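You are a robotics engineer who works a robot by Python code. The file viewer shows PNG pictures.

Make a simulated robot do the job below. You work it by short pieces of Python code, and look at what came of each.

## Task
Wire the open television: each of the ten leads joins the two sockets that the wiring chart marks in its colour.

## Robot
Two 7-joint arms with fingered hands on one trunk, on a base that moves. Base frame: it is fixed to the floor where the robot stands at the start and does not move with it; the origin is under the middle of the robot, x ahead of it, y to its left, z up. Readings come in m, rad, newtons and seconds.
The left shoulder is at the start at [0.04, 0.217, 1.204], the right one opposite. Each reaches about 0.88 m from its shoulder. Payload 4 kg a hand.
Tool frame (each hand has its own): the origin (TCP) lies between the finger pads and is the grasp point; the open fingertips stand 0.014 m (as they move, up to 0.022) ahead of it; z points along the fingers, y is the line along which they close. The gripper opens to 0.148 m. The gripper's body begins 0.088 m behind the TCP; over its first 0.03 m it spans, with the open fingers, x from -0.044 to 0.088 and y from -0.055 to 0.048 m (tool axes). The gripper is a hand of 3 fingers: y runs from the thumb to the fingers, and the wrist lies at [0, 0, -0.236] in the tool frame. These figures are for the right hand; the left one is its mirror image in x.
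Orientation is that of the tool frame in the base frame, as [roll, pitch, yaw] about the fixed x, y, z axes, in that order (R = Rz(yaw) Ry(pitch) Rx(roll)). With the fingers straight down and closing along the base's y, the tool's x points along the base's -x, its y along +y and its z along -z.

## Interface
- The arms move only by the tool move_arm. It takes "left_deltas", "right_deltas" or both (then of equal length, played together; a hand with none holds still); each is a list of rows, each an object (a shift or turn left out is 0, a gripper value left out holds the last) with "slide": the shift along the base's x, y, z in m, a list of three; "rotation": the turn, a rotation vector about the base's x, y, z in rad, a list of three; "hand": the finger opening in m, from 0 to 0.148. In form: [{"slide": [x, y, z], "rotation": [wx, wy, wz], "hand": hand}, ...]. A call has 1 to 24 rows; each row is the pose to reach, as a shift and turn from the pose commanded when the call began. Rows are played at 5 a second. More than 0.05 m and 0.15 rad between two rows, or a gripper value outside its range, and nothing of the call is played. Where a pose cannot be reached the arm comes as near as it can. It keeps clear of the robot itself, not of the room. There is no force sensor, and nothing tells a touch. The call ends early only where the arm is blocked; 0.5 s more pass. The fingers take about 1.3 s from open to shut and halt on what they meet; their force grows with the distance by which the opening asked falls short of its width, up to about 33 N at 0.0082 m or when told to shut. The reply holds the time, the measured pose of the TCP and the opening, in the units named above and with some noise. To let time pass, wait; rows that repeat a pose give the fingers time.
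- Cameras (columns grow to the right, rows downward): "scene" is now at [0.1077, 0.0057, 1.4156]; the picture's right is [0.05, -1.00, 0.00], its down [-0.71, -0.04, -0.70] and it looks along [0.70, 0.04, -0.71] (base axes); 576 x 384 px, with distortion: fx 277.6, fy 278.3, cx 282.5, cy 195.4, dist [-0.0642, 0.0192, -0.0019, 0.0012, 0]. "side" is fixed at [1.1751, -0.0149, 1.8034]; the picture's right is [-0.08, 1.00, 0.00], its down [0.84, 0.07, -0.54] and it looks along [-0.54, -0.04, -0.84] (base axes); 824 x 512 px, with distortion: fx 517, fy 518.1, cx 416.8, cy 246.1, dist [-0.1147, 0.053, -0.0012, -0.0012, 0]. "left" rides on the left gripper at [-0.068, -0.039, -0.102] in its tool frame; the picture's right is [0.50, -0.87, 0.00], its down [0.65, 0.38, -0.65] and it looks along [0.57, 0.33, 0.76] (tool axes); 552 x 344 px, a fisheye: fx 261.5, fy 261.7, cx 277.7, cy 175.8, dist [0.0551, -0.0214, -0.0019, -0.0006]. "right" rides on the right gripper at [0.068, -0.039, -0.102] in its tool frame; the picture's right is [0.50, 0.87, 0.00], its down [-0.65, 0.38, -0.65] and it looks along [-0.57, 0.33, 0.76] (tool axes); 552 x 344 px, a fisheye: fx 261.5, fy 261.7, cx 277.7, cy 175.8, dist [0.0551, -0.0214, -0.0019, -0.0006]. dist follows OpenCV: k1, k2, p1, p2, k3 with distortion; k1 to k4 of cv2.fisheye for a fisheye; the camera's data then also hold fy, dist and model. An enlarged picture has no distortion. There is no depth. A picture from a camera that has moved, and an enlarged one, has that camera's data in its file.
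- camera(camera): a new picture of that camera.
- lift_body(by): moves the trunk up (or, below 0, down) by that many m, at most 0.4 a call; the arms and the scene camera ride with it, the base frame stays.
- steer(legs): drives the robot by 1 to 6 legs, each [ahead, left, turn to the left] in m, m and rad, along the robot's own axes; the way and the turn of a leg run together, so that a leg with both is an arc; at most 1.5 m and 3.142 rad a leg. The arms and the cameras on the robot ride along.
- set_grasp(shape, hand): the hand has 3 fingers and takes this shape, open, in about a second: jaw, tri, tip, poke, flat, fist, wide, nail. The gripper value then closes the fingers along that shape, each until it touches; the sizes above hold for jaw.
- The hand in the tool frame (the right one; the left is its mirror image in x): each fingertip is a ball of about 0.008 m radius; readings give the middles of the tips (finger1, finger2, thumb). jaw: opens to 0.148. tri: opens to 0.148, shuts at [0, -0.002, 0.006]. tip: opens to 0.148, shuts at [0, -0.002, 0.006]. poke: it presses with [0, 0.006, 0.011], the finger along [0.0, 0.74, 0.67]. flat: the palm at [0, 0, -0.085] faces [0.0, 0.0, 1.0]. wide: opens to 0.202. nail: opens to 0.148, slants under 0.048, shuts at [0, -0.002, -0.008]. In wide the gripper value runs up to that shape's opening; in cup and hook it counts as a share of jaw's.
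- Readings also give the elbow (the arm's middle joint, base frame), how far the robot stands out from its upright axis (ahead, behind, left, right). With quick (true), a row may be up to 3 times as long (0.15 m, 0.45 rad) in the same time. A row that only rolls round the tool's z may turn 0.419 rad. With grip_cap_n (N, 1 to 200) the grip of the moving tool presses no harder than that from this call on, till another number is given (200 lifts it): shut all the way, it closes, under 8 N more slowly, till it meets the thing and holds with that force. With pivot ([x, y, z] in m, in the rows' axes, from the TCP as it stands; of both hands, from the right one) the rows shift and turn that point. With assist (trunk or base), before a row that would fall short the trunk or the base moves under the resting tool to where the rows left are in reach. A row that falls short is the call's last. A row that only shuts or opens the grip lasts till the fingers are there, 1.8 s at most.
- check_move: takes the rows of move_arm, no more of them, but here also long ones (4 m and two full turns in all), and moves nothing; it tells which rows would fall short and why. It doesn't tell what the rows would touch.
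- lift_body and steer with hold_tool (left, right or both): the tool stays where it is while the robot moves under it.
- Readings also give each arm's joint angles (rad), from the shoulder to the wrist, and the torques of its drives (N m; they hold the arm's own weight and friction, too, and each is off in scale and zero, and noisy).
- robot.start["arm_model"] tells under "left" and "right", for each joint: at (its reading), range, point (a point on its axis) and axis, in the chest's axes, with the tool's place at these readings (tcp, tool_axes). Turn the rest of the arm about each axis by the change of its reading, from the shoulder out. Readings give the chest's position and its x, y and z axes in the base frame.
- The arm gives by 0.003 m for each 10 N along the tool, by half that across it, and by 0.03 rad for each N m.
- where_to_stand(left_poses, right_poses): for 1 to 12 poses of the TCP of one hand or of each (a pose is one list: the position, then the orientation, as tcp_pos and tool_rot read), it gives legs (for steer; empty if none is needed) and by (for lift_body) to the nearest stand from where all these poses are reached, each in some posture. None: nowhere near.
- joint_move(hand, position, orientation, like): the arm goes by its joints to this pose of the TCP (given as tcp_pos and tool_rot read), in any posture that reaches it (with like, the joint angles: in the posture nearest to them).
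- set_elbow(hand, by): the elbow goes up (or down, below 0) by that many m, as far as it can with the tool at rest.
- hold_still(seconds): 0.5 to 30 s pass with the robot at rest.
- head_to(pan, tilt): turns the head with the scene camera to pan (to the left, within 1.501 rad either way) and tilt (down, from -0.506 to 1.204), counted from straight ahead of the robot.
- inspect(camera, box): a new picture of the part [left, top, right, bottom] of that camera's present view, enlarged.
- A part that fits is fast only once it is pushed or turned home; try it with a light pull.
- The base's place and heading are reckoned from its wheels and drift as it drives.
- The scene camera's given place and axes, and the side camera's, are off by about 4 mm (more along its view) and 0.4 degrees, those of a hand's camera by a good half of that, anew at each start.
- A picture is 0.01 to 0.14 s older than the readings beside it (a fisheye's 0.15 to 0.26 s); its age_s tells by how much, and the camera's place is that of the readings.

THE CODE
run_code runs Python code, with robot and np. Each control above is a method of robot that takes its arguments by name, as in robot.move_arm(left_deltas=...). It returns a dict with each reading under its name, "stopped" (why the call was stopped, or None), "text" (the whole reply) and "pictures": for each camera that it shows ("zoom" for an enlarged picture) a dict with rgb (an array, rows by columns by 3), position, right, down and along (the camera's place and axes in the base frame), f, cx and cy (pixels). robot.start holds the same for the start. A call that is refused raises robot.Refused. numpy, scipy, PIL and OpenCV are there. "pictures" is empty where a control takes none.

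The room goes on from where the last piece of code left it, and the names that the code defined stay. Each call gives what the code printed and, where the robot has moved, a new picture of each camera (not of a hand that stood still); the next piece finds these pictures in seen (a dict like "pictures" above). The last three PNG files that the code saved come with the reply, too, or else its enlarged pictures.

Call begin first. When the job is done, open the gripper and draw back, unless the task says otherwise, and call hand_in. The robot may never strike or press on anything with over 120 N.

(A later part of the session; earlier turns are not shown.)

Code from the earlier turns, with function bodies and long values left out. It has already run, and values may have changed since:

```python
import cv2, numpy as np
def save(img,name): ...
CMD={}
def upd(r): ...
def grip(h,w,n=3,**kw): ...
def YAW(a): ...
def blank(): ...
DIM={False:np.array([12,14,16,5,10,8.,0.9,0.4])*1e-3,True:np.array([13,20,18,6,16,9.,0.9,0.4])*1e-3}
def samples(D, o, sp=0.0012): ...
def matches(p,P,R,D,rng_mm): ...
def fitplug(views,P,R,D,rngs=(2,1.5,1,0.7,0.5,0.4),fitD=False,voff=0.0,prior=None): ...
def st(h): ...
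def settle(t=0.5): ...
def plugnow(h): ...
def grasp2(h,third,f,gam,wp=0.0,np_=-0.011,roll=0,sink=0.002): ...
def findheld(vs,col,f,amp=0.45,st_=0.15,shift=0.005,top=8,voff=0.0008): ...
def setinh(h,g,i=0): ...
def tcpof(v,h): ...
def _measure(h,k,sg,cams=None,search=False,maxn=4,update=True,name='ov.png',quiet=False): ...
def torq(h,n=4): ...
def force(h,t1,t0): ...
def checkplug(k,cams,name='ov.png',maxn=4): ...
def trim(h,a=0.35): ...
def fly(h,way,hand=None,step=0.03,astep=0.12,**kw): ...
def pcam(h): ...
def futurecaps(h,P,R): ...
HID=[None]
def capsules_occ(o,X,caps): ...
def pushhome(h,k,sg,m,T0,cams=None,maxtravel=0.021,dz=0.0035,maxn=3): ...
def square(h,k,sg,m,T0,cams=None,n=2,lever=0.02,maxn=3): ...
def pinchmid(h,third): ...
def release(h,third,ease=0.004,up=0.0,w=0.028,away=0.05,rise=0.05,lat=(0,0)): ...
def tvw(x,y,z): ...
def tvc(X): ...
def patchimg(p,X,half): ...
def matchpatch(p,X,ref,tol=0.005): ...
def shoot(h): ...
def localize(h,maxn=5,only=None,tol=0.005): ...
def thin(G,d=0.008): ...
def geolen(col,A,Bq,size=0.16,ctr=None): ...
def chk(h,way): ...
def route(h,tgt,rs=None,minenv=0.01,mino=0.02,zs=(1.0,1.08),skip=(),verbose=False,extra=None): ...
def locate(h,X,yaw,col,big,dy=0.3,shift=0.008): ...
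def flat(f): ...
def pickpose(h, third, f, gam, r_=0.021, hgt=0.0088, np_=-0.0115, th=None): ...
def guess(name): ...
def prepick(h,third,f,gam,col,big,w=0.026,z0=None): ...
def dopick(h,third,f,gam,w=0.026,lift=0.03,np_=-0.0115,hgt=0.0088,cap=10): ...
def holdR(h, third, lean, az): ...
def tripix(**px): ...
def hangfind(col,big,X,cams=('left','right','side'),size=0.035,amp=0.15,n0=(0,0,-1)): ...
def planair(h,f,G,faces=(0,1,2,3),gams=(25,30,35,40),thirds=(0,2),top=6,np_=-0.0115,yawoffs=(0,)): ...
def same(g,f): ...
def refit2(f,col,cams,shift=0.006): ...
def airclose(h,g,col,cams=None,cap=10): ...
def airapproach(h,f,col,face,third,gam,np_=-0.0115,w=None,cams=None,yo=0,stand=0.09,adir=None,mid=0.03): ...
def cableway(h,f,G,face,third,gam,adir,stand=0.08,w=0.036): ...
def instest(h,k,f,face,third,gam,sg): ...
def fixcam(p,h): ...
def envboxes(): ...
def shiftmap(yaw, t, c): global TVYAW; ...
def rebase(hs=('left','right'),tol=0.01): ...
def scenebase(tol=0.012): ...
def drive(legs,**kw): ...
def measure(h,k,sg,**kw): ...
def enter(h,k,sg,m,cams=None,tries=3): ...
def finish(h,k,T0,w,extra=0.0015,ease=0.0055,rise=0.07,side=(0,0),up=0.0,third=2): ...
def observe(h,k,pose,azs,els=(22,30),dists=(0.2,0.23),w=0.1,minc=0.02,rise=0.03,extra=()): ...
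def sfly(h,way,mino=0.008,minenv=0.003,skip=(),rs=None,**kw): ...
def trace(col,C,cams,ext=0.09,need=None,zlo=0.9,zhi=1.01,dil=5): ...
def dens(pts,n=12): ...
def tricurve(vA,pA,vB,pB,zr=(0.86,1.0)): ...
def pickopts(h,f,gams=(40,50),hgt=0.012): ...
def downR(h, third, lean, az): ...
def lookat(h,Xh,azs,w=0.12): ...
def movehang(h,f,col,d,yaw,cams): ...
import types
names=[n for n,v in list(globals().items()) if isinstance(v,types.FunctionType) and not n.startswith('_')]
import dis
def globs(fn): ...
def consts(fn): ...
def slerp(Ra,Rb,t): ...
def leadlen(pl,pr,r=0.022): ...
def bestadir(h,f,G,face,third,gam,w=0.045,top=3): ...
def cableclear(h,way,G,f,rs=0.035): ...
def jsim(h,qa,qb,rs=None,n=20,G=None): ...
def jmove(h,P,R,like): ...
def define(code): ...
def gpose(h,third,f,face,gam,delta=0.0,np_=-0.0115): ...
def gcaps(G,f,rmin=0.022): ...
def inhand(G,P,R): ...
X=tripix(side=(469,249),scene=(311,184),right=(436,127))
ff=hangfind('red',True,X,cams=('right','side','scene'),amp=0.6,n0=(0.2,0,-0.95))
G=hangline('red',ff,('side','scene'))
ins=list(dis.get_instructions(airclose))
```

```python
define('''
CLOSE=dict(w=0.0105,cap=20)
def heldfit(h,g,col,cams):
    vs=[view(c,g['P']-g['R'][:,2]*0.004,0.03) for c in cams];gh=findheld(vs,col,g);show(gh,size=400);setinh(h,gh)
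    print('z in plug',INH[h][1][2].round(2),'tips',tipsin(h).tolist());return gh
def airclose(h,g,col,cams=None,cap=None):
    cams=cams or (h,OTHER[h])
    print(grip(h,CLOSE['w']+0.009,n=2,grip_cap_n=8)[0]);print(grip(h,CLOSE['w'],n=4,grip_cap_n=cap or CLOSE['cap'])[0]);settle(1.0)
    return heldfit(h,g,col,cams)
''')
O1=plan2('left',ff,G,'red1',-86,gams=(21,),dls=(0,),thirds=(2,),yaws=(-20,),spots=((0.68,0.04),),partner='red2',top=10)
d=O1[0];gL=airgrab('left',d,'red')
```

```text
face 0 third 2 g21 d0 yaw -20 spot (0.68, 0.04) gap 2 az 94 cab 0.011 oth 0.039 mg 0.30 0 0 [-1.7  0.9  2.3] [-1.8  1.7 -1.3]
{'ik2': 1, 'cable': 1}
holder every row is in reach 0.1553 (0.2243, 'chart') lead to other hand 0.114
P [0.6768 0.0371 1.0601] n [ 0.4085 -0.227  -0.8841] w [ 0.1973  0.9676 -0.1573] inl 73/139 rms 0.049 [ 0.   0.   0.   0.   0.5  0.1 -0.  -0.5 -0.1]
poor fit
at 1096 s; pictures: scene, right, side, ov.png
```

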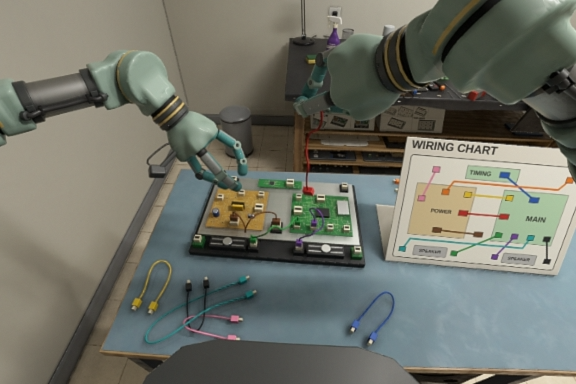

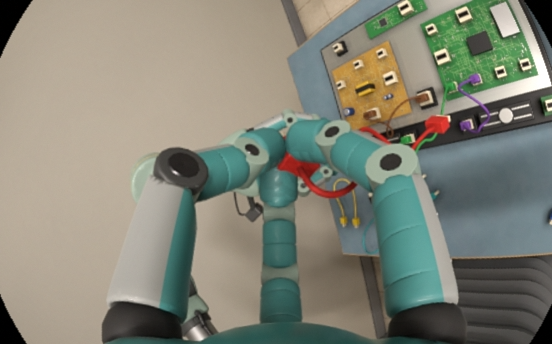

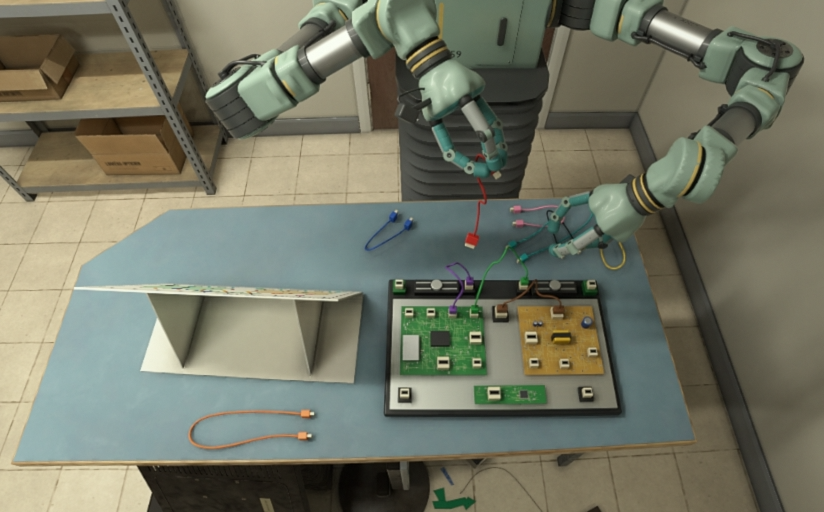

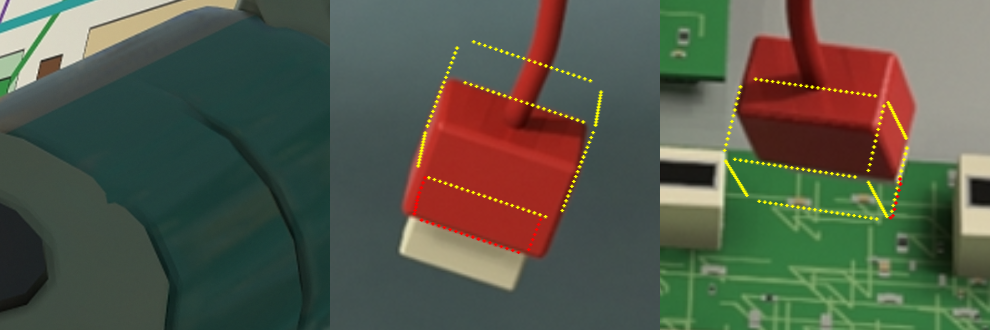

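```python
define('''
def seeing(X,cams):
    out=[];S={h:spheres(nowcaps(h)) for h in ('left','right')}
    for c in cams:
        if c in ('left','right'):
            P,R=TR(ST['r'],c);C=P+R@CT[c][0];v=(R@CT[c][1]).T@(X-C)
            own=spheres(handcaps(c,P,R,tipr(ST['r'],c))[:9])
            if v[2]<0.02 or abs(np.arctan2(v[0],v[2]))>0.92 or abs(np.arctan2(v[1],v[2]))>0.6 or segocc(C,X,own)<-0.001 or segocc(C,X,S[OTHER[c]])<-0.001: continue
        else:
            C=np.array(robot.camera(camera=c)['pictures'][c]['position'])
            if min(segocc(C,X,S[h]) for h in S)<0.0: continue
        out.append(c)
    return tuple(out)
def refit3(f,col,n=2):
    for i in range(n):
        cams=seeing(f['P']-0.006*f['R'][:,2],('left','right','side','scene'));print(cams)
        g=refit2(f,col,cams,shift=0.008)
        if g['inl']>0.68*g['n']: return g
        settle(1.5)
        try: g=hangfind(col,f['D'][1]>0.017,f['P']-0.004*f['R'][:,2],cams=cams,amp=0.3,n0=tuple(f['R'][:,2]))
        except Exception as ex: print(ex);continue
        if g['inl']>0.68*g['n']: return g if g['R'][:,1]@f['R'][:,1]>0 else dict(g,R=g['R']@Rz(np.pi))
    show(g,size=330);return None
def airgrab(h,d,col,moved=False):
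    o=OTHER[h]
    if not moved and not moveholder(o,d,col,None): return None
    f=refit3(d['f'],col)
    if f is None: print('poor fit');return None
    G=d['G']+(f['P']-d['f']['P'])
    if not tostand(h,d,f,G): return None
    f=refit3(f,col)
    if f is None: print('poor fit');return None
    globals()['ff']=f;cams=(h,'side') if 'side' in seeing(f['P'],('side',)) else (h,'scene')
    return grab(h,d,f,col,cams)
''')
gL=airgrab('left',d,'red',moved=True)
```

```text
('right', 'side', 'scene')
P [0.6836 0.0364 1.0592] n [ 0.3417 -0.2173 -0.9143] w [ 0.193   0.9684 -0.158 ] inl 261/321 rms 0.049 [ 0.2  0.7 -0.8 -1.1 -0.5  0.5  0.9 -0.2  0.3]
1 lead 0.04 loops 0.076 True (0.1295, 'plug_brown2') 0.0895 (0.2962, 'plug_green2') True
left tcp [0.6893, 0.1074, 1.0698] q [1.742, 0.677, -1.733, 1.904, -1.691, 0.965, 2.166] elbow [0.4717, 0.4695, 1.2814] w 0.0392 tips r [0.0279 0.0276 0.028 ]
('left', 'right', 'side', 'scene')
P [0.6815 0.036  1.0599] n [ 0.3303 -0.2139 -0.9193] w [ 0.1891  0.9692 -0.1576] inl 311/391 rms 0.051 [-1.  -0.8  0.8  0.8  0.8 -0.8 -0.4 -0.1 -0.   0.7  0.1  0. ]
P [0.6813 0.0364 1.0597] n [ 0.3312 -0.2172 -0.9182] w [ 0.1925  0.9682 -0.1596] inl 163/185 rms 0.040 [ 0.2  0.4  0.  -0.2 -0.4 -0. ]
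P [0.6819 0.0358 1.06  ] n [ 0.3265 -0.2073 -0.9222] w [ 0.1819  0.9712 -0.154 ] inl 148/157 rms 0.048 [ 0.4 -0.1 -0.3 -0.4  0.1  0.3]
err tool mm [ 0.9  0.4 -0.5] rot 1.1
0.0188
0.0168
P [0.6807 0.037  1.0603] n [ 0.2712 -0.27   -0.9239] w [ 0.2685  0.943  -0.1968] inl 61/89 rms 0.051 [ 0.3102 -0.3675 -0.2395 -0.342   0.4367  0.2532]
z in plug [-0.06 -0.3   0.95] tips [[9.2, -0.1, -10.5], [-11.9, 0.8, -11.7], [-0.9, 15.4, -7.0]]
left tcp [0.6797, 0.0461, 1.071] q [1.756, 0.539, -1.738, 1.918, -1.77, 0.942, 2.361] elbow [0.5003, 0.4312, 1.2906] w 0.0168 tips r [0.0114 0.0123 0.0104]
at 1108 s; pictures: scene, left, side, ov.png
```

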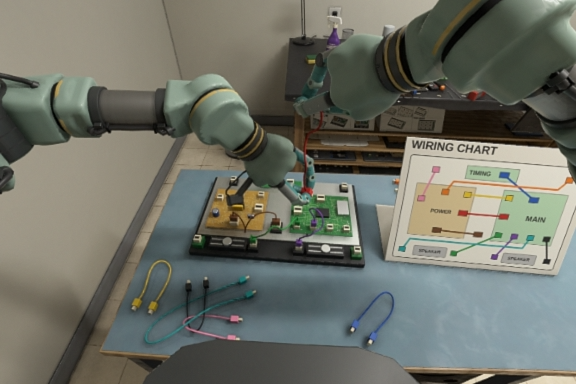

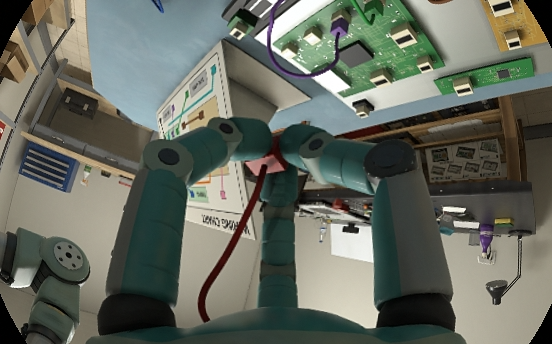

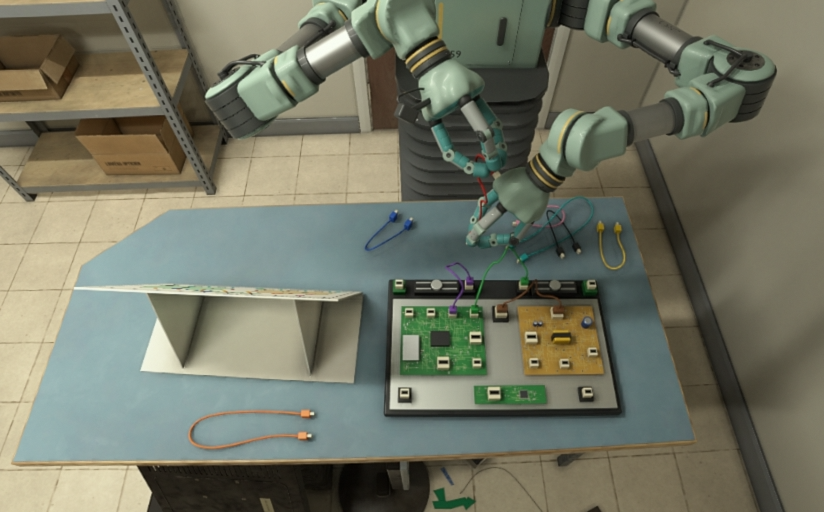

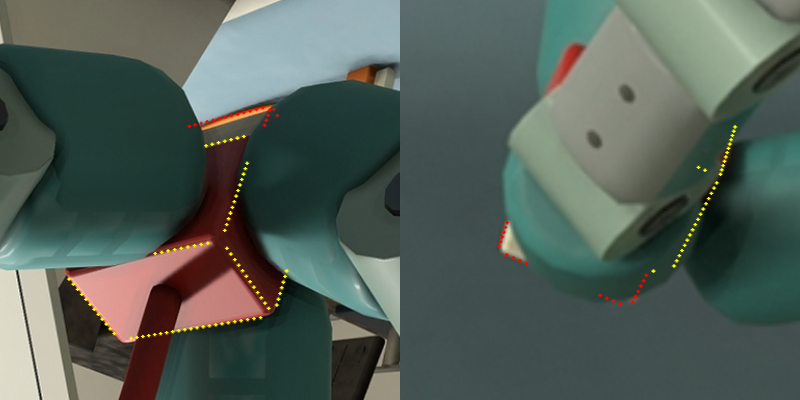

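```python
PL0,RL0=CMD['left'];PR0,RR0=CMD['right']
W=dict(left=[(PL0+np.array([0.0,0.06,0.04]),RL0),(PL0+np.array([0.0,0.09,0.13]),RL0)],right=[(PR0,RR0),(PR0+np.array([0,0,-0.02]),RR0)])
if run2([W]):
    print(grip('right',0.0105,n=4,grip_cap_n=20));settle(0.5);st('right')
    Pp,Rp=plugnow('right');cams=seeing(Pp,('left','side','scene'));print(cams)
    gR=heldfit('right',dict(P=Pp,R=Rp,D=DIM[True]),'red',('right',)+cams[:2])
```

```text
{'env': (0.1456, 'plug_purple2'), 'hands': 0.0411, 'dist': 0.169, 'arm': (0.2033, 'chartbk'), 'body': 0.202, 'ikleft': True, 'ikright': True, 'L': 0.224, 'th': 106, 'loops': 0.087}
left tcp [0.6788, 0.136, 1.2025] q [1.96, 0.724, -1.616, 1.813, -1.473, 1.258, 1.953] elbow [0.4434, 0.4845, 1.3433] w 0.0166 tips r [0.0122 0.0123 0.0104]
right tcp [0.6796, 0.0474, 1.2411] q [1.566, 0.562, -1.0, 2.238, 1.676, -1.763, -1.407] elbow [0.5821, -0.3341, 1.2521] w 0.0072 tips r [0.0122 0.0107 0.0059]
(0.0093, array([[ 0.0121,  0.0058,  0.0046],
       [-0.0122,  0.0054,  0.0047],
       [-0.0003, -0.0067,  0.0045]]))
right tcp [0.6796, 0.0474, 1.2412] q [1.566, 0.562, -1.0, 2.238, 1.676, -1.763, -1.407] elbow [0.5821, -0.3341, 1.2521] w 0.0101 tips r [0.0129 0.0133 0.0067]
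('left', 'side')
P [0.683  0.0566 1.2249] n [ 0.6576  0.6644 -0.3552] w [0.4516 0.0298 0.8917] inl 123/168 rms 0.046 [-0.6827 -0.1641 -0.2769  0.3826  0.0744  0.3597  0.1478  0.094  -0.1271]
z in plug [-0.07 -0.24  0.97] tips [[-12.2, 6.5, -10.8], [11.2, 6.3, -9.7], [-0.3, 18.7, -7.7]]
at 1114 s; pictures: scene, right, left, side, ov.png
```

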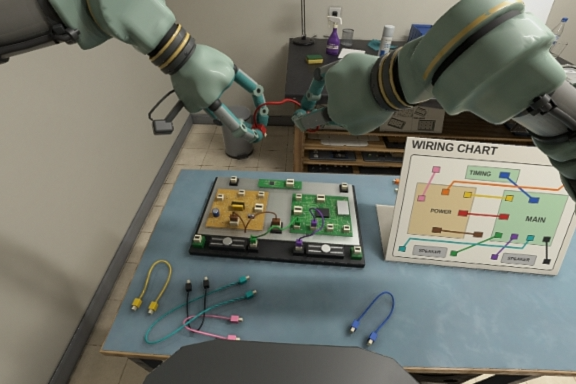

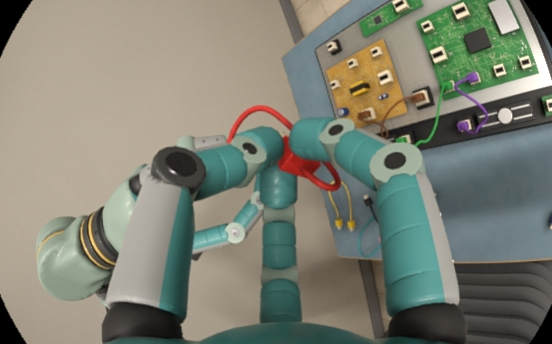

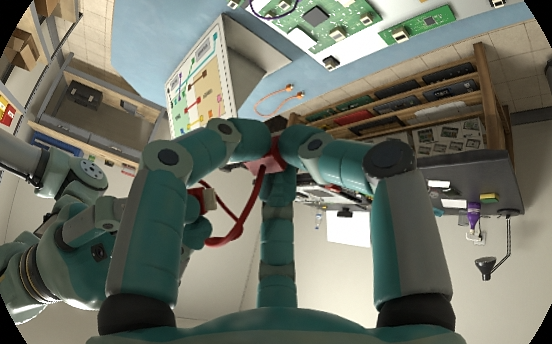

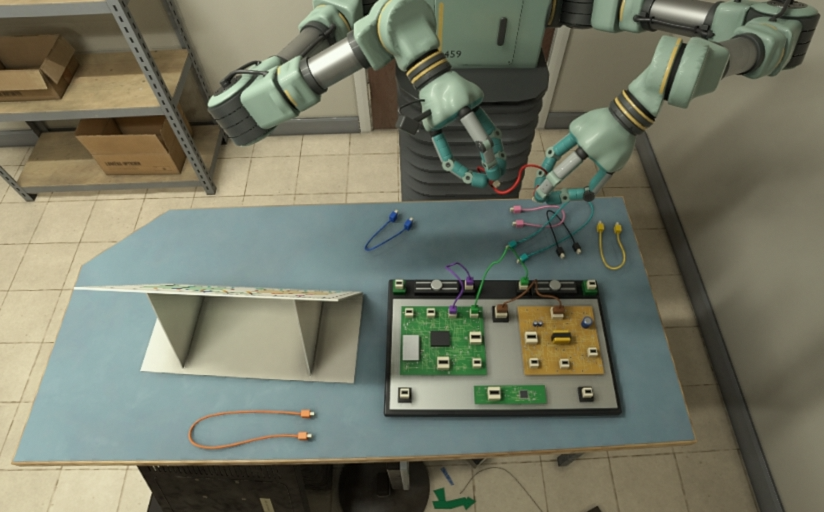

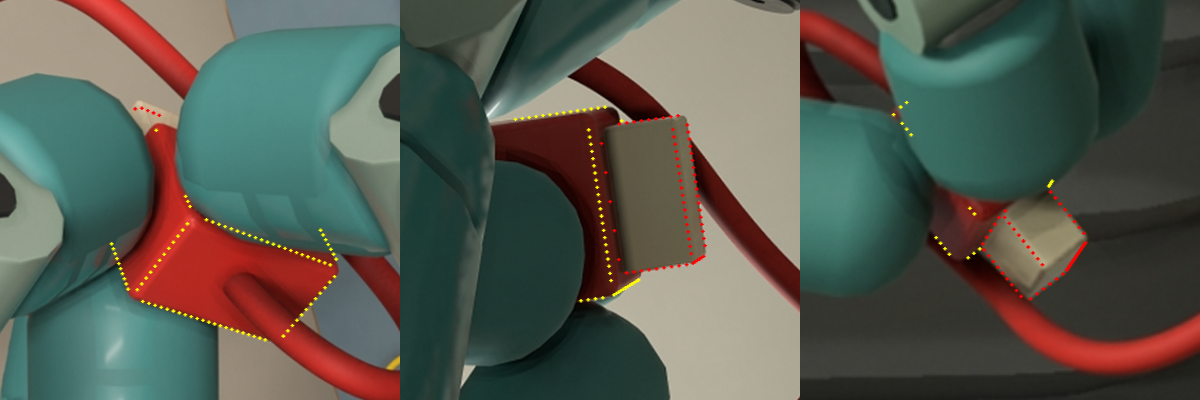

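```python
grip('right',0.0,n=3,grip_cap_n=10);st('right');st('left')
define('''
def planswap2(b,N=400,seed=0,top=3,tilt=35,xy=None,zt=1.26,Lend=0.215,twmax=5.0,azr=(70,135)):
    """b goes up gap-down; the other ends low, third low, its plug tilted nose-away, lead drawn nearly straight"""
    a=OTHER[b];rng=np.random.default_rng(seed);s=1 if b=='left' else -1;out=[];why={}
    Pb,Rb=CMD[b];Pa,Ra=CMD[a];Tb=np.r_[xy or ((0.70,0.11) if b=='left' else (0.70,0.03)),zt]
    gam=np.arccos(INH[a][1][2,2])
    def no(x): why[x]=why.get(x,0)+1
    for i in range(N):
        az=s*np.radians(rng.uniform(*azr));ln=np.radians(rng.uniform(48,58));rho=np.radians(rng.uniform(-30,30));lb=rng.random()<0.5
        Rt=downR(b,GAP[b],ln,az)@Rz(rho)
        if abs(rollof(Rb,Rt,lb))>3.9: continue
        az2=-s*np.radians(rng.uniform(75,130));Ru=holdR(a,GAP[a],min(gam+np.radians(tilt),np.radians(76)),az2)@Rz(np.radians(rng.uniform(-15,15)));la=rng.random()<0.5
        if abs(rollof(Ra,Ru,la))>3.9: continue
        tw=abs(rollof(Rb,Rt,lb)+rollof(Ra,Ru,la))
        if tw>twmax: no('twist');continue
        u=np.array([np.cos(az2)*0.3,np.sin(az2)*0.3,-0.954])
        for D_ in np.arange(0.13,0.24,0.003):
            W={b:(Tb,Rt),a:(Tb+u*D_,Ru)}
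            if leadlen(W['left'],W['right'])>Lend: break
        Ta=Tb+u*D_;Tm=Tb+u*(D_-0.03);sep=rng.uniform(0.04,0.08);wb=[];wa=[]
        k_=min(1,max(0.25,(Pa[2]-Pb[2])/0.15))
        for t,sp in ((0.3,0.8),(0.55,1.0),(0.8,0.8),(1,0)):
            wb.append((Pb+(Tb-Pb)*t+np.array([0,s*sep*sp*0.8*k_,0]),rotpath(Rb,Rt,min(1,t*1.1),lb)));wa.append((Pa+(Tm-Pa)*t-np.array([0,s*sep*sp*0.6*k_,0]),rotpath(Ra,Ru,t,la)))
        wb.append(wb[-1]);wa.append((Ta,Ru))
        qb=armok(b,wb)
        if qb is None: no('ikb');continue
        qa=armok(a,wa)
        if qa is None: no('ika');continue
        W={b:wb,a:wa};rows=rows2(W['left'],W['right'],step=0.03,astep=0.25);L1=[leadlen(r['left'],r['right']) for r in rows];LL=[leadlen2(r['left'],r['right']) for r in rows]
        th=max(l[1] for l in LL);L=max(L1[2:])
        if L>max(Lend+0.008,L1[0]) or th>2.3: no('L');continue
        hh=min(capclear(handcaps('left',*r['left'],tipr(ST['r'],'left')),handcaps('right',*r['right'],tipr(ST['r'],'right'))) for r in rows)
        if hh<0.016: no('hands');continue
        hc=handcaps(a,Ta,Ru,tipr(ST['r'],a));en=min(envclear(hc)[0],envclear(armcaps(a,qa))[0]-0.02,capclear(hc,loopcaps()))
        if en<0.025: no('env');continue
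        sc=min(margin(b,qb),0.35)+min(margin(a,qa),0.25)+10*min(hh,0.03)-0.3*abs(rho)-0.08*tw-0.3*max(th-1.6,0)-0.2*abs(abs(az)-1.7)
        out.append((sc,W,'az %.0f rho %.0f L %.3f th %.0f hands %.3f twist %.0f env %.3f'%(np.degrees(az),np.degrees(rho),L,np.degrees(th),hh,np.degrees(tw),en),qb,qa))
    out.sort(key=lambda x:-x[0])
    for o in out[:top]: print(o[2],o[3].round(1),o[4].round(1))
    print(why);return [o[1] for o in out]
''')
Ws=planswap2('left',N=700,twmax=6.5);blank()
```

```text
right tcp [0.6796, 0.0474, 1.2412] q [1.566, 0.562, -1.0, 2.238, 1.676, -1.763, -1.407] elbow [0.5821, -0.3341, 1.2521] w 0.0075 tips r [0.0116 0.0123 0.0033]
left tcp [0.6788, 0.136, 1.2024] q [1.96, 0.724, -1.616, 1.813, -1.473, 1.258, 1.953] elbow [0.4434, 0.4845, 1.3433] w 0.0156 tips r [0.0122 0.0126 0.0104]
az 98 rho -6 L 0.216 th 104 hands 0.045 twist 282 env 0.069 [ 1.7  0.7 -1.3  1.5 -1.3  1.4 -0.9] [ 1.1  0.6 -1.   2.   1.7 -1.3  0.2]
az 94 rho -2 L 0.215 th 103 hands 0.040 twist 298 env 0.068 [ 1.7  0.6 -1.3  1.5 -1.3  1.5 -1.1] [ 1.3  0.6 -1.1  1.7  2.2 -1.3 -0.1]
az 105 rho -2 L 0.216 th 103 hands 0.042 twist 289 env 0.065 [ 1.7  0.7 -1.3  1.7 -1.3  1.2 -0.8] [ 1.3  0.6 -1.1  1.6  2.2 -1.4 -0.1]
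{'twist': 77, 'ika': 133, 'ikb': 121}
at 1116 s; pictures: scene, side, blank.png
```

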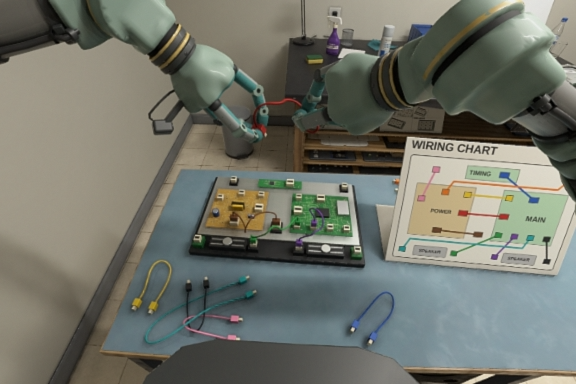

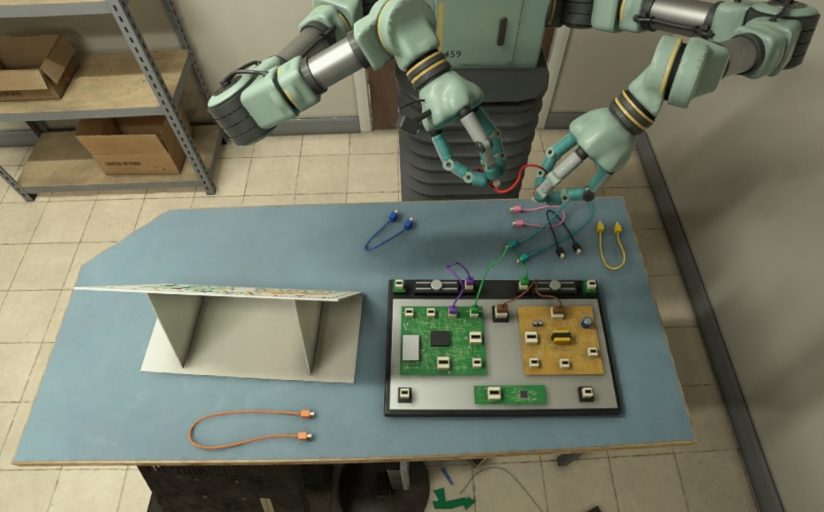

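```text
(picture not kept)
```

```python
define('''
def letgo(a):
    b=OTHER[a];Pa,Ra=CMD[a];Pb,Rb=CMD[b]
    drop=Pb-0.03*np.r_[Rb[:2,2],0];d=(drop-backpt(a,Pa,Ra));d[2]=0;d*=0.6
    W={a:[(Pa+d+np.array([0,0,-0.004]),Ra)],b:[(Pb,Rb)]}
    if not run2([W],step=0.008): return False
    grip(a,0.07,n=4,grip_cap_n=10);INH.pop(a,None);GAP.pop(a,None)
    Pc,Rc=CMD[a];hz=-np.r_[Rc[:2,2],0];hz/=np.linalg.norm(hz);az=np.arctan2(hz[1],hz[0]);ln=np.arccos(-Rc[2,2]);ax=np.cross(Rc[:,2],[0,0,-1.]);ax/=np.linalg.norm(ax)
    Rn=cv2.Rodrigues(ax*max(0,ln-np.radians(55)))[0]@Rc
    way=[(Pc+hz*0.05,Rc),(Pc+hz*0.10+np.array([0,0,0.02]),Rn)];print('loops',lclear(a,way));sfly(a,way,step=0.012);settle(2.5);st(a);return True
''')
if run2(Ws): 
    save(robot.camera(camera='scene')['pictures']['scene']['rgb'],'sc.png');letgo('right')
```

```text
{'env': (0.1346, 'plug_purple2'), 'hands': 0.0444, 'dist': 0.184, 'arm': (0.1547, 'chartbk'), 'body': 0.179, 'ikleft': True, 'ikright': True, 'L': 0.252, 'th': 105, 'loops': 0.069}
left tcp [0.7004, 0.1105, 1.2579] q [1.73, 0.677, -1.293, 1.583, -1.312, 1.347, -0.869] elbow [0.4709, 0.4719, 1.2981] w 0.0162 tips r [0.0122 0.0124 0.0104]
right tcp [0.6856, 0.0534, 1.0699] q [1.121, 0.642, -0.995, 2.033, 1.691, -1.319, 0.202] elbow [0.5486, -0.3682, 1.1217] w 0.007 tips r [0.0124 0.0115 0.0033]
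{'env': (0.132, 'plug_purple2'), 'hands': 0.0895, 'dist': 0.182, 'arm': (0.1397, 'chartbk'), 'body': 0.179, 'ikleft': True, 'ikright': True, 'L': 0.248, 'th': 65, 'loops': 0.069}
left tcp [0.7003, 0.1109, 1.2579] q [1.73, 0.677, -1.293, 1.585, -1.312, 1.347, -0.869] elbow [0.4709, 0.4719, 1.2981] w 0.0162 tips r [0.0122 0.0124 0.0104]
right tcp [0.6882, 0.0975, 1.0651] q [1.143, 0.529, -1.037, 1.97, 1.618, -1.325, 0.253] elbow [0.5665, -0.3218, 1.1173] w 0.008 tips r [0.0124 0.0115 0.0039]
loops 0.041
right tcp [0.6644, -0.0013, 1.0849] q [1.11, 0.806, -0.941, 2.142, 1.801, -1.311, 0.164] elbow [0.5196, -0.4159, 1.1364] w 0.0698 tips r [0.042  0.0428 0.0426]
at 1137 s; pictures: scene, right, left, side, sc.png
```

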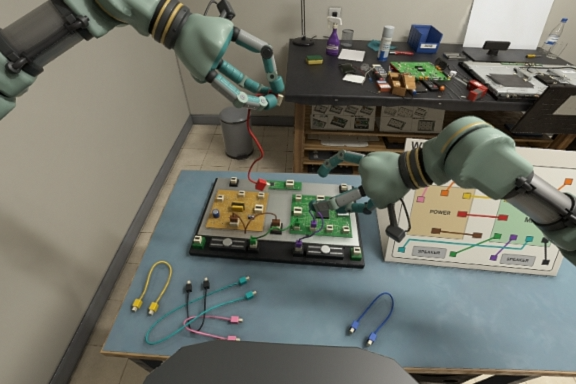

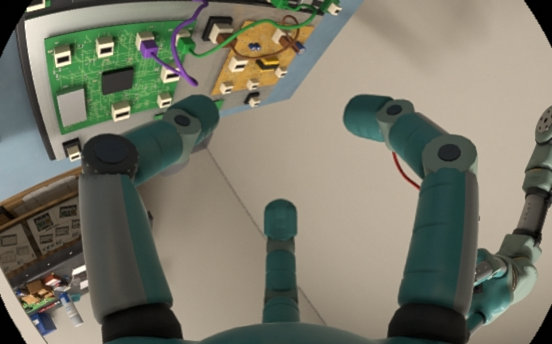

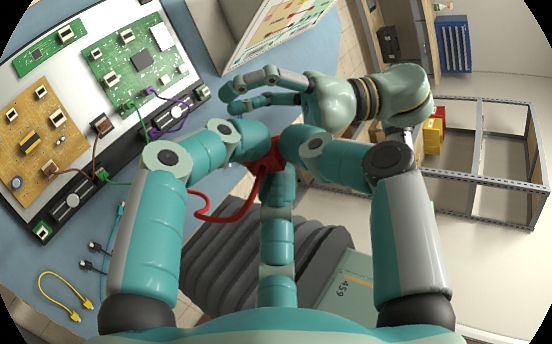

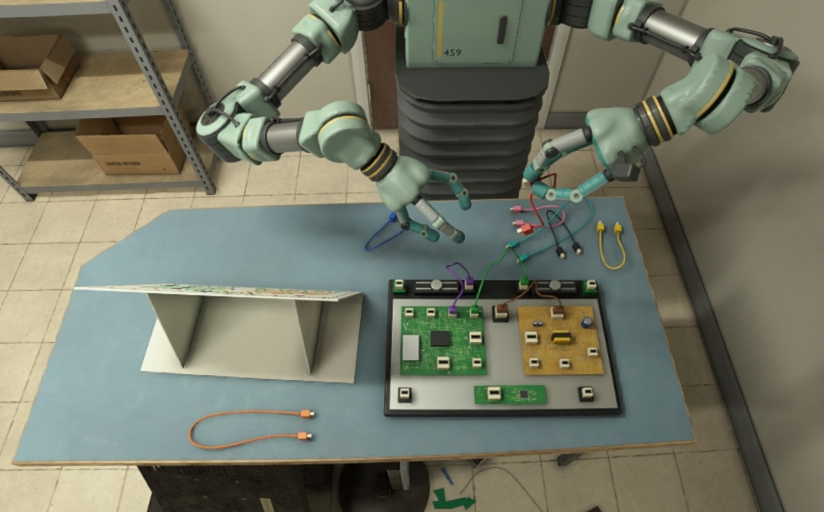

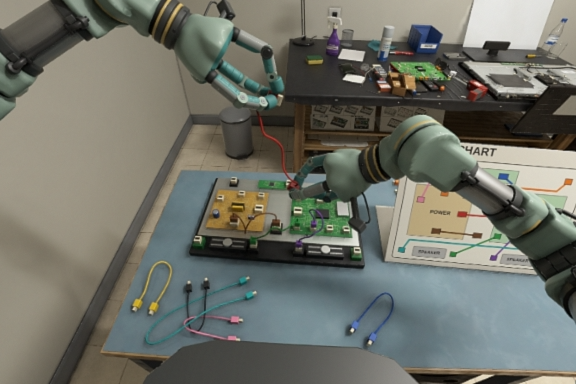

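```python
X=tripix(side=(526,229),scene=(261,184));cams=seeing(X,('left','right','side','scene'));print(cams)
ff=hangfind('red',True,X,cams=cams,amp=0.7,n0=(-0.1,0.2,-0.9))
G=hangline('red',ff,('side','scene'))
O1=plan2('right',ff,G,'red2',-86,gams=(12,18,24,30),dls=(-8,0,8),yaws=(0,-25,25),spots=((0.68,0.08),),partner='red1',top=8)
```

```text
tri [0.6668 0.1277 1.0897] [0.9 0.9]
('side', 'scene')
P [0.665  0.1339 1.084 ] n [-0.1989  0.4549 -0.868 ] w [-0.1961  0.8493  0.4901] inl 90/144 rms 0.055 [-0.0647 -0.0512  0.0677  0.0632  0.0507 -0.0671]
lead [(3, -7, 13), (3, -9, 72), (-2, -12, 93), (-15, -8, 112), (-9, 3, 130), (0, 8, 146), (16, 9, 156), (44, 0, 168), (95, -21, 144)]
face 2 third 0 g30 d0 yaw 0 spot (0.68, 0.08) gap 0 az 94 cab 0.015 oth 0.074 mg 0.50 0 0 [ 2.4 -1.8 -2.3] [ 1.8 -1.8 -2.4]
face 2 third 2 g30 d0 yaw 0 spot (0.68, 0.08) gap 2 az 94 cab 0.015 oth 0.074 mg 0.41 0 0 [ 2.5 -1.5 -0.4] [ 2.  -1.5 -0.4]
face 2 third 0 g24 d0 yaw 0 spot (0.68, 0.08) gap 0 az 94 cab 0.014 oth 0.061 mg 0.51 0 0 [ 2.4 -1.8 -2.2] [ 1.8 -1.9 -2.4]
face 2 third 2 g24 d0 yaw 0 spot (0.68, 0.08) gap 2 az 94 cab 0.014 oth 0.061 mg 0.43 0 0 [ 2.4 -1.5 -0.3] [ 2.  -1.6 -0.3]
face 2 third 0 g18 d0 yaw 0 spot (0.68, 0.08) gap 0 az 94 cab 0.014 oth 0.047 mg 0.52 0 0 [ 2.3 -1.9 -2.1] [ 1.8 -1.9 -2.3]
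face 2 third 2 g18 d0 yaw 0 spot (0.68, 0.08) gap 2 az 94 cab 0.014 oth 0.047 mg 0.45 0 0 [ 2.4 -1.6 -0.3] [ 2.  -1.6 -0.3]
face 2 third 0 g30 d0 yaw -25 spot (0.68, 0.08) gap 0 az 94 cab 0.015 oth 0.074 mg 0.53 0 0 [ 1.8 -1.3 -1.9] [ 1.9 -1.7 -2.5]
face 2 third 2 g30 d0 yaw -25 spot (0.68, 0.08) gap 2 az 94 cab 0.015 oth 0.074 mg 0.56 0 0 [ 1.8 -1.2  0.2] [ 2.  -1.5 -0.4]
{'cable': 72, 'ik': 45, 'env': 6}
at 1137 s; pictures: ov.png
```

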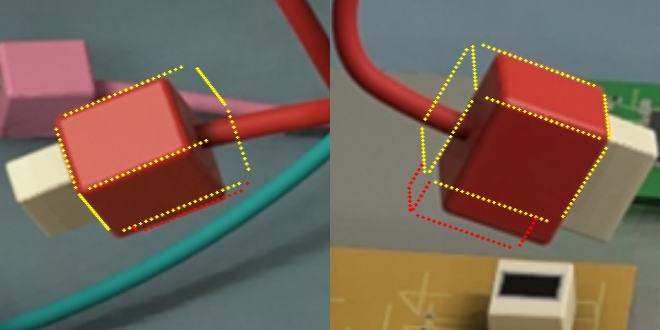

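```python
ff=hangfind('red',True,X,cams=cams,amp=0.5,n0=(0.1,-0.85,-0.45))
G=hangline('red',ff,('side','scene'))
O1=plan2('right',ff,G,'red2',-86,gams=(5,12,20),dls=(-8,0,8),yaws=(0,-60,-90,40,60,80),spots=((0.68,0.08),(0.63,0.05),(0.74,0.1)),partner='red1',top=8)
```

```text
P [0.6678 0.1224 1.0844] n [ 0.1844 -0.861  -0.474 ] w [-0.2462  0.4264 -0.8704] inl 188/242 rms 0.066 [-0.1605 -0.1155  0.1297  0.1608  0.1158 -0.1305]
lead [(-2, 13, 7), (-5, 28, 19), (0, 23, 38), (7, 13, 57), (13, 5, 78), (-4, 0, 91), (-24, -3, 101)]
face 0 third 2 g12 d0 yaw 80 spot (0.74, 0.1) gap 2 az 94 cab 0.014 oth 0.120 mg 0.42 0 0 [ 0.4 -2.3  1.7] [ 1.9 -1.8 -0.2]
face 0 third 0 g5 d0 yaw 80 spot (0.74, 0.1) gap 0 az 94 cab 0.014 oth 0.106 mg 0.37 0 0 [ 1.3 -2.5  0.6] [ 2.1 -1.6 -2.3]
face 0 third 0 g5 d0 yaw 60 spot (0.74, 0.1) gap 0 az 94 cab 0.014 oth 0.106 mg 0.24 0 0 [ 1.8 -2.5  1.1] [ 2.  -1.8 -2.2]
face 0 third 2 g5 d0 yaw 80 spot (0.74, 0.1) gap 2 az 94 cab 0.014 oth 0.106 mg 0.26 0 0 [ 0.8 -2.6  2. ] [ 1.9 -1.9 -0.1]
face 0 third 2 g5 d-8 yaw 80 spot (0.74, 0.1) gap 2 az 94 cab 0.012 oth 0.105 mg 0.38 0 0 [ 0.8 -2.4  1.8] [ 1.9 -2.  -0.2]
face 0 third 0 g5 d-8 yaw 80 spot (0.74, 0.1) gap 0 az 94 cab 0.012 oth 0.105 mg 0.38 0 0 [ 1.1 -2.2  0.4] [ 2.3 -1.6 -2.4]
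face 0 third 2 g20 d8 yaw 80 spot (0.74, 0.1) gap 2 az 95 cab 0.013 oth 0.124 mg 0.37 0 0 [ 0.  -2.2  1.5] [ 1.8 -1.6 -0.2]
face 0 third 2 g12 d-8 yaw 80 spot (0.74, 0.1) gap 2 az 93 cab 0.012 oth 0.120 mg 0.37 0 0 [ 0.4 -2.1  1.6] [ 1.9 -1.9 -0.2]
{'ik': 248, 'cable': 234, 'holder': 5, 'ik2': 12, 'env': 8, 'arm': 2}
at 1137 s; pictures: ov.png
```

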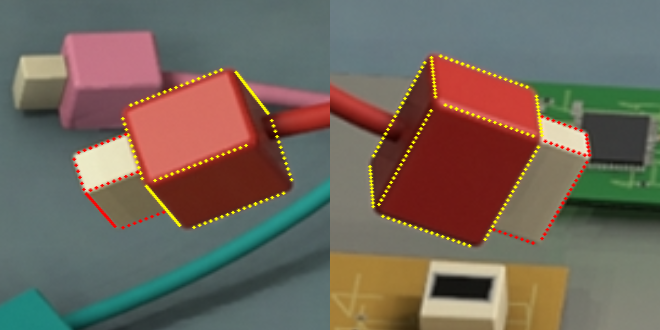

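```python
d=O1[0];gR=airgrab('right',d,'red');st('left')
```

```text
holder every row is in reach 0.1385 (0.2898, 'chart') lead to other hand 0.076
('right', 'side', 'scene')
P [0.7399 0.1028 1.0841] n [ 0.8778  0.0163 -0.4788] w [-0.4698 -0.1663 -0.867 ] inl 237/272 rms 0.045 [ 0.5  0.6  0.4 -0.4 -0.3 -0.2 -0.1 -0.3 -0.1]
1 lead 0.04 loops 0.023 True (0.0818, 'plug_purple2') 0.1447 (0.0297, 'table') False
2 lead 0.04 loops 0.023 False (0.122, 'plug_purple2') 0.1455 (0.1373, 'table') False
3 lead 0.04 loops 0.023 False (0.1401, 'plug_purple2') 0.1577 (0.1664, 'table') False
3 lead 0.04 loops 0.023 False (0.1454, 'plug_purple2') 0.1477 (0.1564, 'table') False
4 lead 0.04 loops 0.023 False (0.1419, 'chart') 0.1577 (0.1858, 'table') False
left tcp [0.757, 0.1308, 1.2585] q [2.075, 0.466, -1.669, 1.977, -2.532, 1.627, 1.098] elbow [0.4775, 0.4013, 1.402] w 0.0162 tips r [0.0122 0.0124 0.0104]
at 1147 s; pictures: scene, left, side, 2911_zoom.png, 2913_zoom.png, 2915_zoom.png
```

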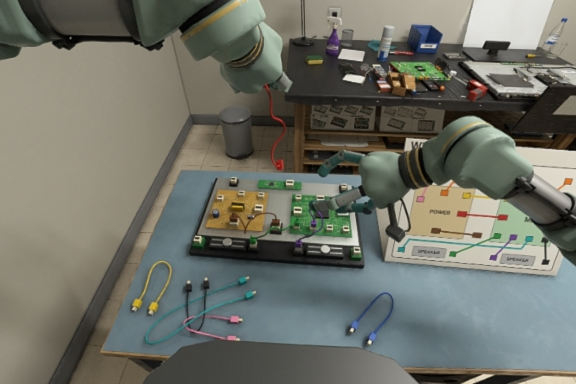

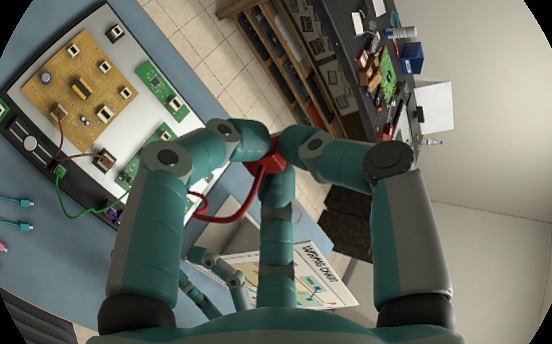

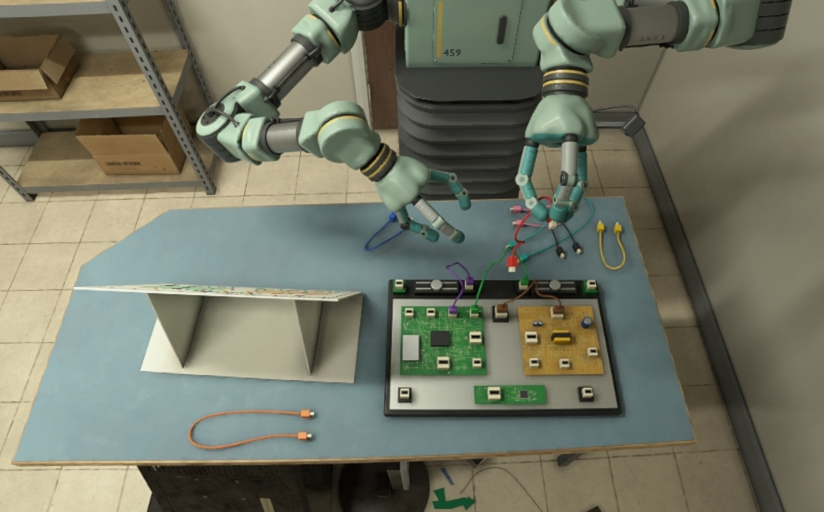

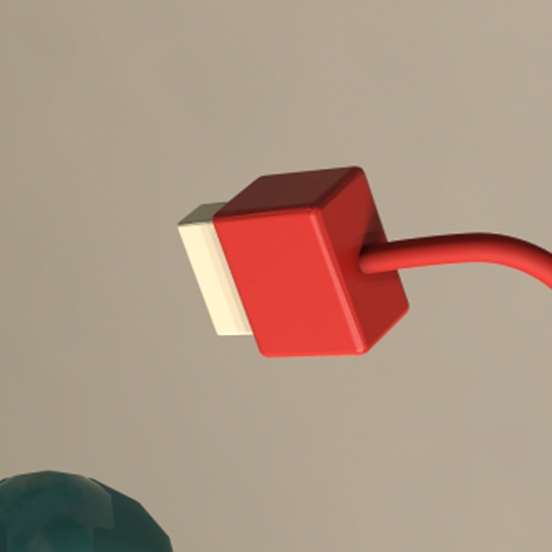

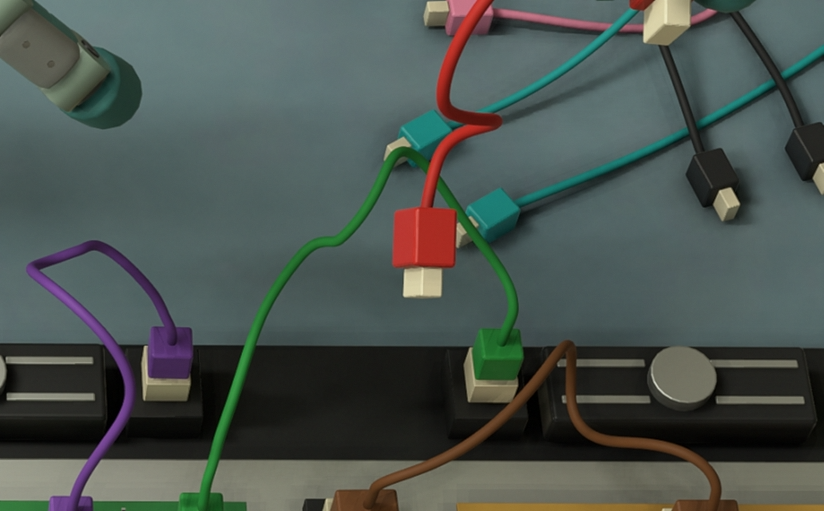

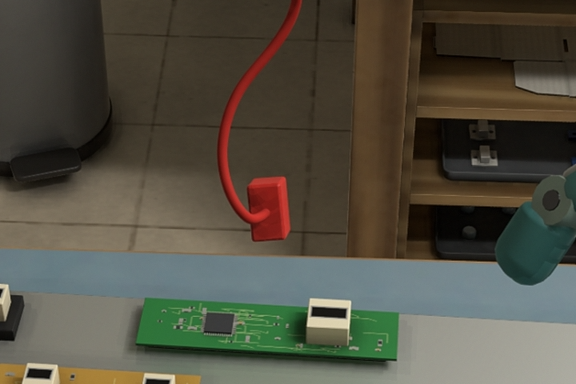

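```python
r=upd(robot.set_elbow(hand='right',by=0.18));st('right')
ff=refit3(d['f'],'red');G=hangline('red',ff,('right','side','scene'))
O1=plan2('right',ff,G,'red2',-86,gams=(6,12,18),dls=(-6,0,6),yaws=(0,),spots=(None,(0.76,0.08,1.10)),partner='red1',top=6)
for d in O1[:4]: print(elbowz('right',d['q']).round(2),d['q'].round(2))
blank()
```

```text
right tcp [0.6645, -0.002, 1.085] q [1.381, 0.892, -1.316, 2.14, 1.761, -1.007, 0.098] elbow [0.5208, -0.4354, 1.2006] w 0.0698 tips r [0.042  0.0428 0.0426]
('right', 'side', 'scene')
P [0.7399 0.1029 1.0841] n [ 0.878   0.0168 -0.4783] w [-0.4693 -0.1659 -0.8673] inl 238/272 rms 0.045 [ 0.5  0.6  0.4 -0.3 -0.3 -0.3 -0.2 -0.3 -0.1]
lead [(-14, 0, 7), (-28, 2, 17), (-32, 0, 35), (0, -9, 87), (-6, -4, 106), (-18, 6, 120)]
face 0 third 2 g18 d0 yaw 0 spot None gap 2 az 94 cab 0.014 oth 0.124 mg 0.47 0 0 [ 0.3 -2.3  1.8] [ 2.1 -1.5 -0.3]
face 0 third 2 g18 d0 yaw 0 spot (0.76, 0.08, 1.1) gap 2 az 94 cab 0.014 oth 0.124 mg 0.44 0 0 [ 0.4 -2.3  1.8] [ 2.1 -1.5 -0.3]
face 0 third 0 g12 d0 yaw 0 spot None gap 0 az 94 cab 0.014 oth 0.119 mg 0.41 0 0 [ 1.3 -2.4  0.8] [ 2.5 -1.2 -2.6]
face 0 third 0 g12 d0 yaw 0 spot (0.76, 0.08, 1.1) gap 0 az 94 cab 0.014 oth 0.119 mg 0.40 0 0 [ 1.2 -2.3  0.7] [ 2.5 -1.2 -2.6]
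face 0 third 2 g12 d0 yaw 0 spot (0.76, 0.08, 1.1) gap 2 az 94 cab 0.014 oth 0.119 mg 0.41 0 0 [ 0.7 -2.5  2. ] [ 2.  -1.6 -0.2]
face 0 third 0 g6 d0 yaw 0 spot None gap 0 az 94 cab 0.014 oth 0.107 mg 0.42 0 0 [ 1.4 -2.3  0.7] [ 2.3 -1.4 -2.4]
{'ik2': 14, 'ik': 18, 'cable': 16, 'cableway': 12, 'arm': 4}
[ 0.53 -0.17  1.01] [ 0.87  0.07 -1.25  2.05  0.34 -2.29  1.8 ]
[ 0.54 -0.19  1.03] [ 0.92  0.14 -1.21  2.07  0.4  -2.26  1.78]
[ 0.61 -0.14  1.27] [ 1.68  0.02 -1.99  2.05  1.32 -2.41  0.82]
[ 0.61 -0.17  1.28] [ 1.72  0.11 -1.98  2.07  1.23 -2.3   0.71]
at 1149 s; pictures: scene, side, blank.png
```

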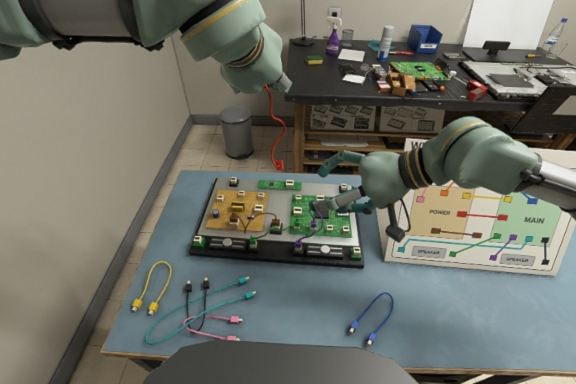

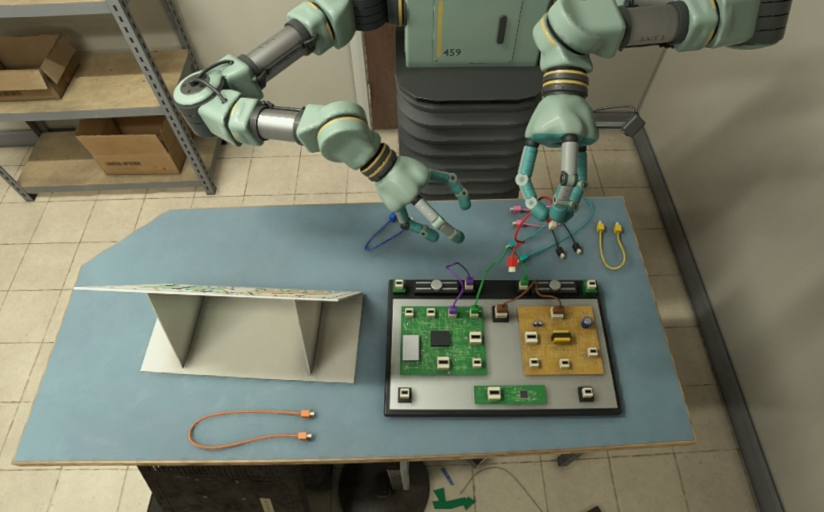

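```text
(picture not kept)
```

```python
d=O1[2];gR=airgrab('right',d,'red')
```

```text
('right', 'side', 'scene')
P [0.7399 0.1029 1.0841] n [ 0.8781  0.0167 -0.4782] w [-0.4692 -0.1662 -0.8673] inl 241/272 rms 0.045 [ 0.5  0.6  0.4 -0.3 -0.3 -0.3 -0.2 -0.3 -0.1]
1 lead 0.025 loops 0.023 True (0.0822, 'plug_purple2') 0.1179 (0.1842, 'chart') True
right tcp [0.6802, 0.0913, 1.0401] q [1.689, -0.093, -2.171, 2.149, 1.543, -2.63, 1.267] elbow [0.594, -0.1003, 1.2671] w 0.0397 tips r [0.0277 0.0283 0.0286]
('right', 'side', 'scene')
P [0.7395 0.1027 1.0834] n [ 0.8785  0.0172 -0.4775] w [-0.4685 -0.1648 -0.868 ] inl 149/184 rms 0.045 [ 0.   0.  -0.2 -0.3 -0.  -0.2  0.2 -0.   0.4]
P [0.739  0.1025 1.083 ] n [ 0.8777  0.0165 -0.479 ] w [-0.47   -0.1657 -0.867 ] inl 184/212 rms 0.042 [ 0.1 -0.3  0.2 -0.1  0.3 -0.2]
P [0.7399 0.1024 1.0834] n [ 0.879   0.0149 -0.4765] w [-0.468  -0.1635 -0.8685] inl 195/231 rms 0.048 [ 0.5 -0.3 -0.  -0.5  0.3  0. ]
err tool mm [0.6 1.  0.9] rot 0.1
0.0189
0.0168
P [0.7394 0.1023 1.0833] n [ 0.8686  0.042  -0.4937] w [-0.4782 -0.1895 -0.8576] inl 95/139 rms 0.054 [ 0.4722 -0.338  -0.2323 -0.4916  0.327   0.2338]
z in plug [ 0.03 -0.22  0.97] tips [[-0.9, 15.6, -11.0], [-12.1, 0.8, -13.2], [10.2, 0.1, -13.4]]
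right tcp [0.7223, 0.1009, 1.0846] q [1.717, 0.016, -2.011, 2.073, 1.347, -2.414, 0.869] elbow [0.5999, -0.1368, 1.2779] w 0.0163 tips r [0.0093 0.0126 0.0128]
at 1166 s; pictures: scene, right, side, ov.png
```

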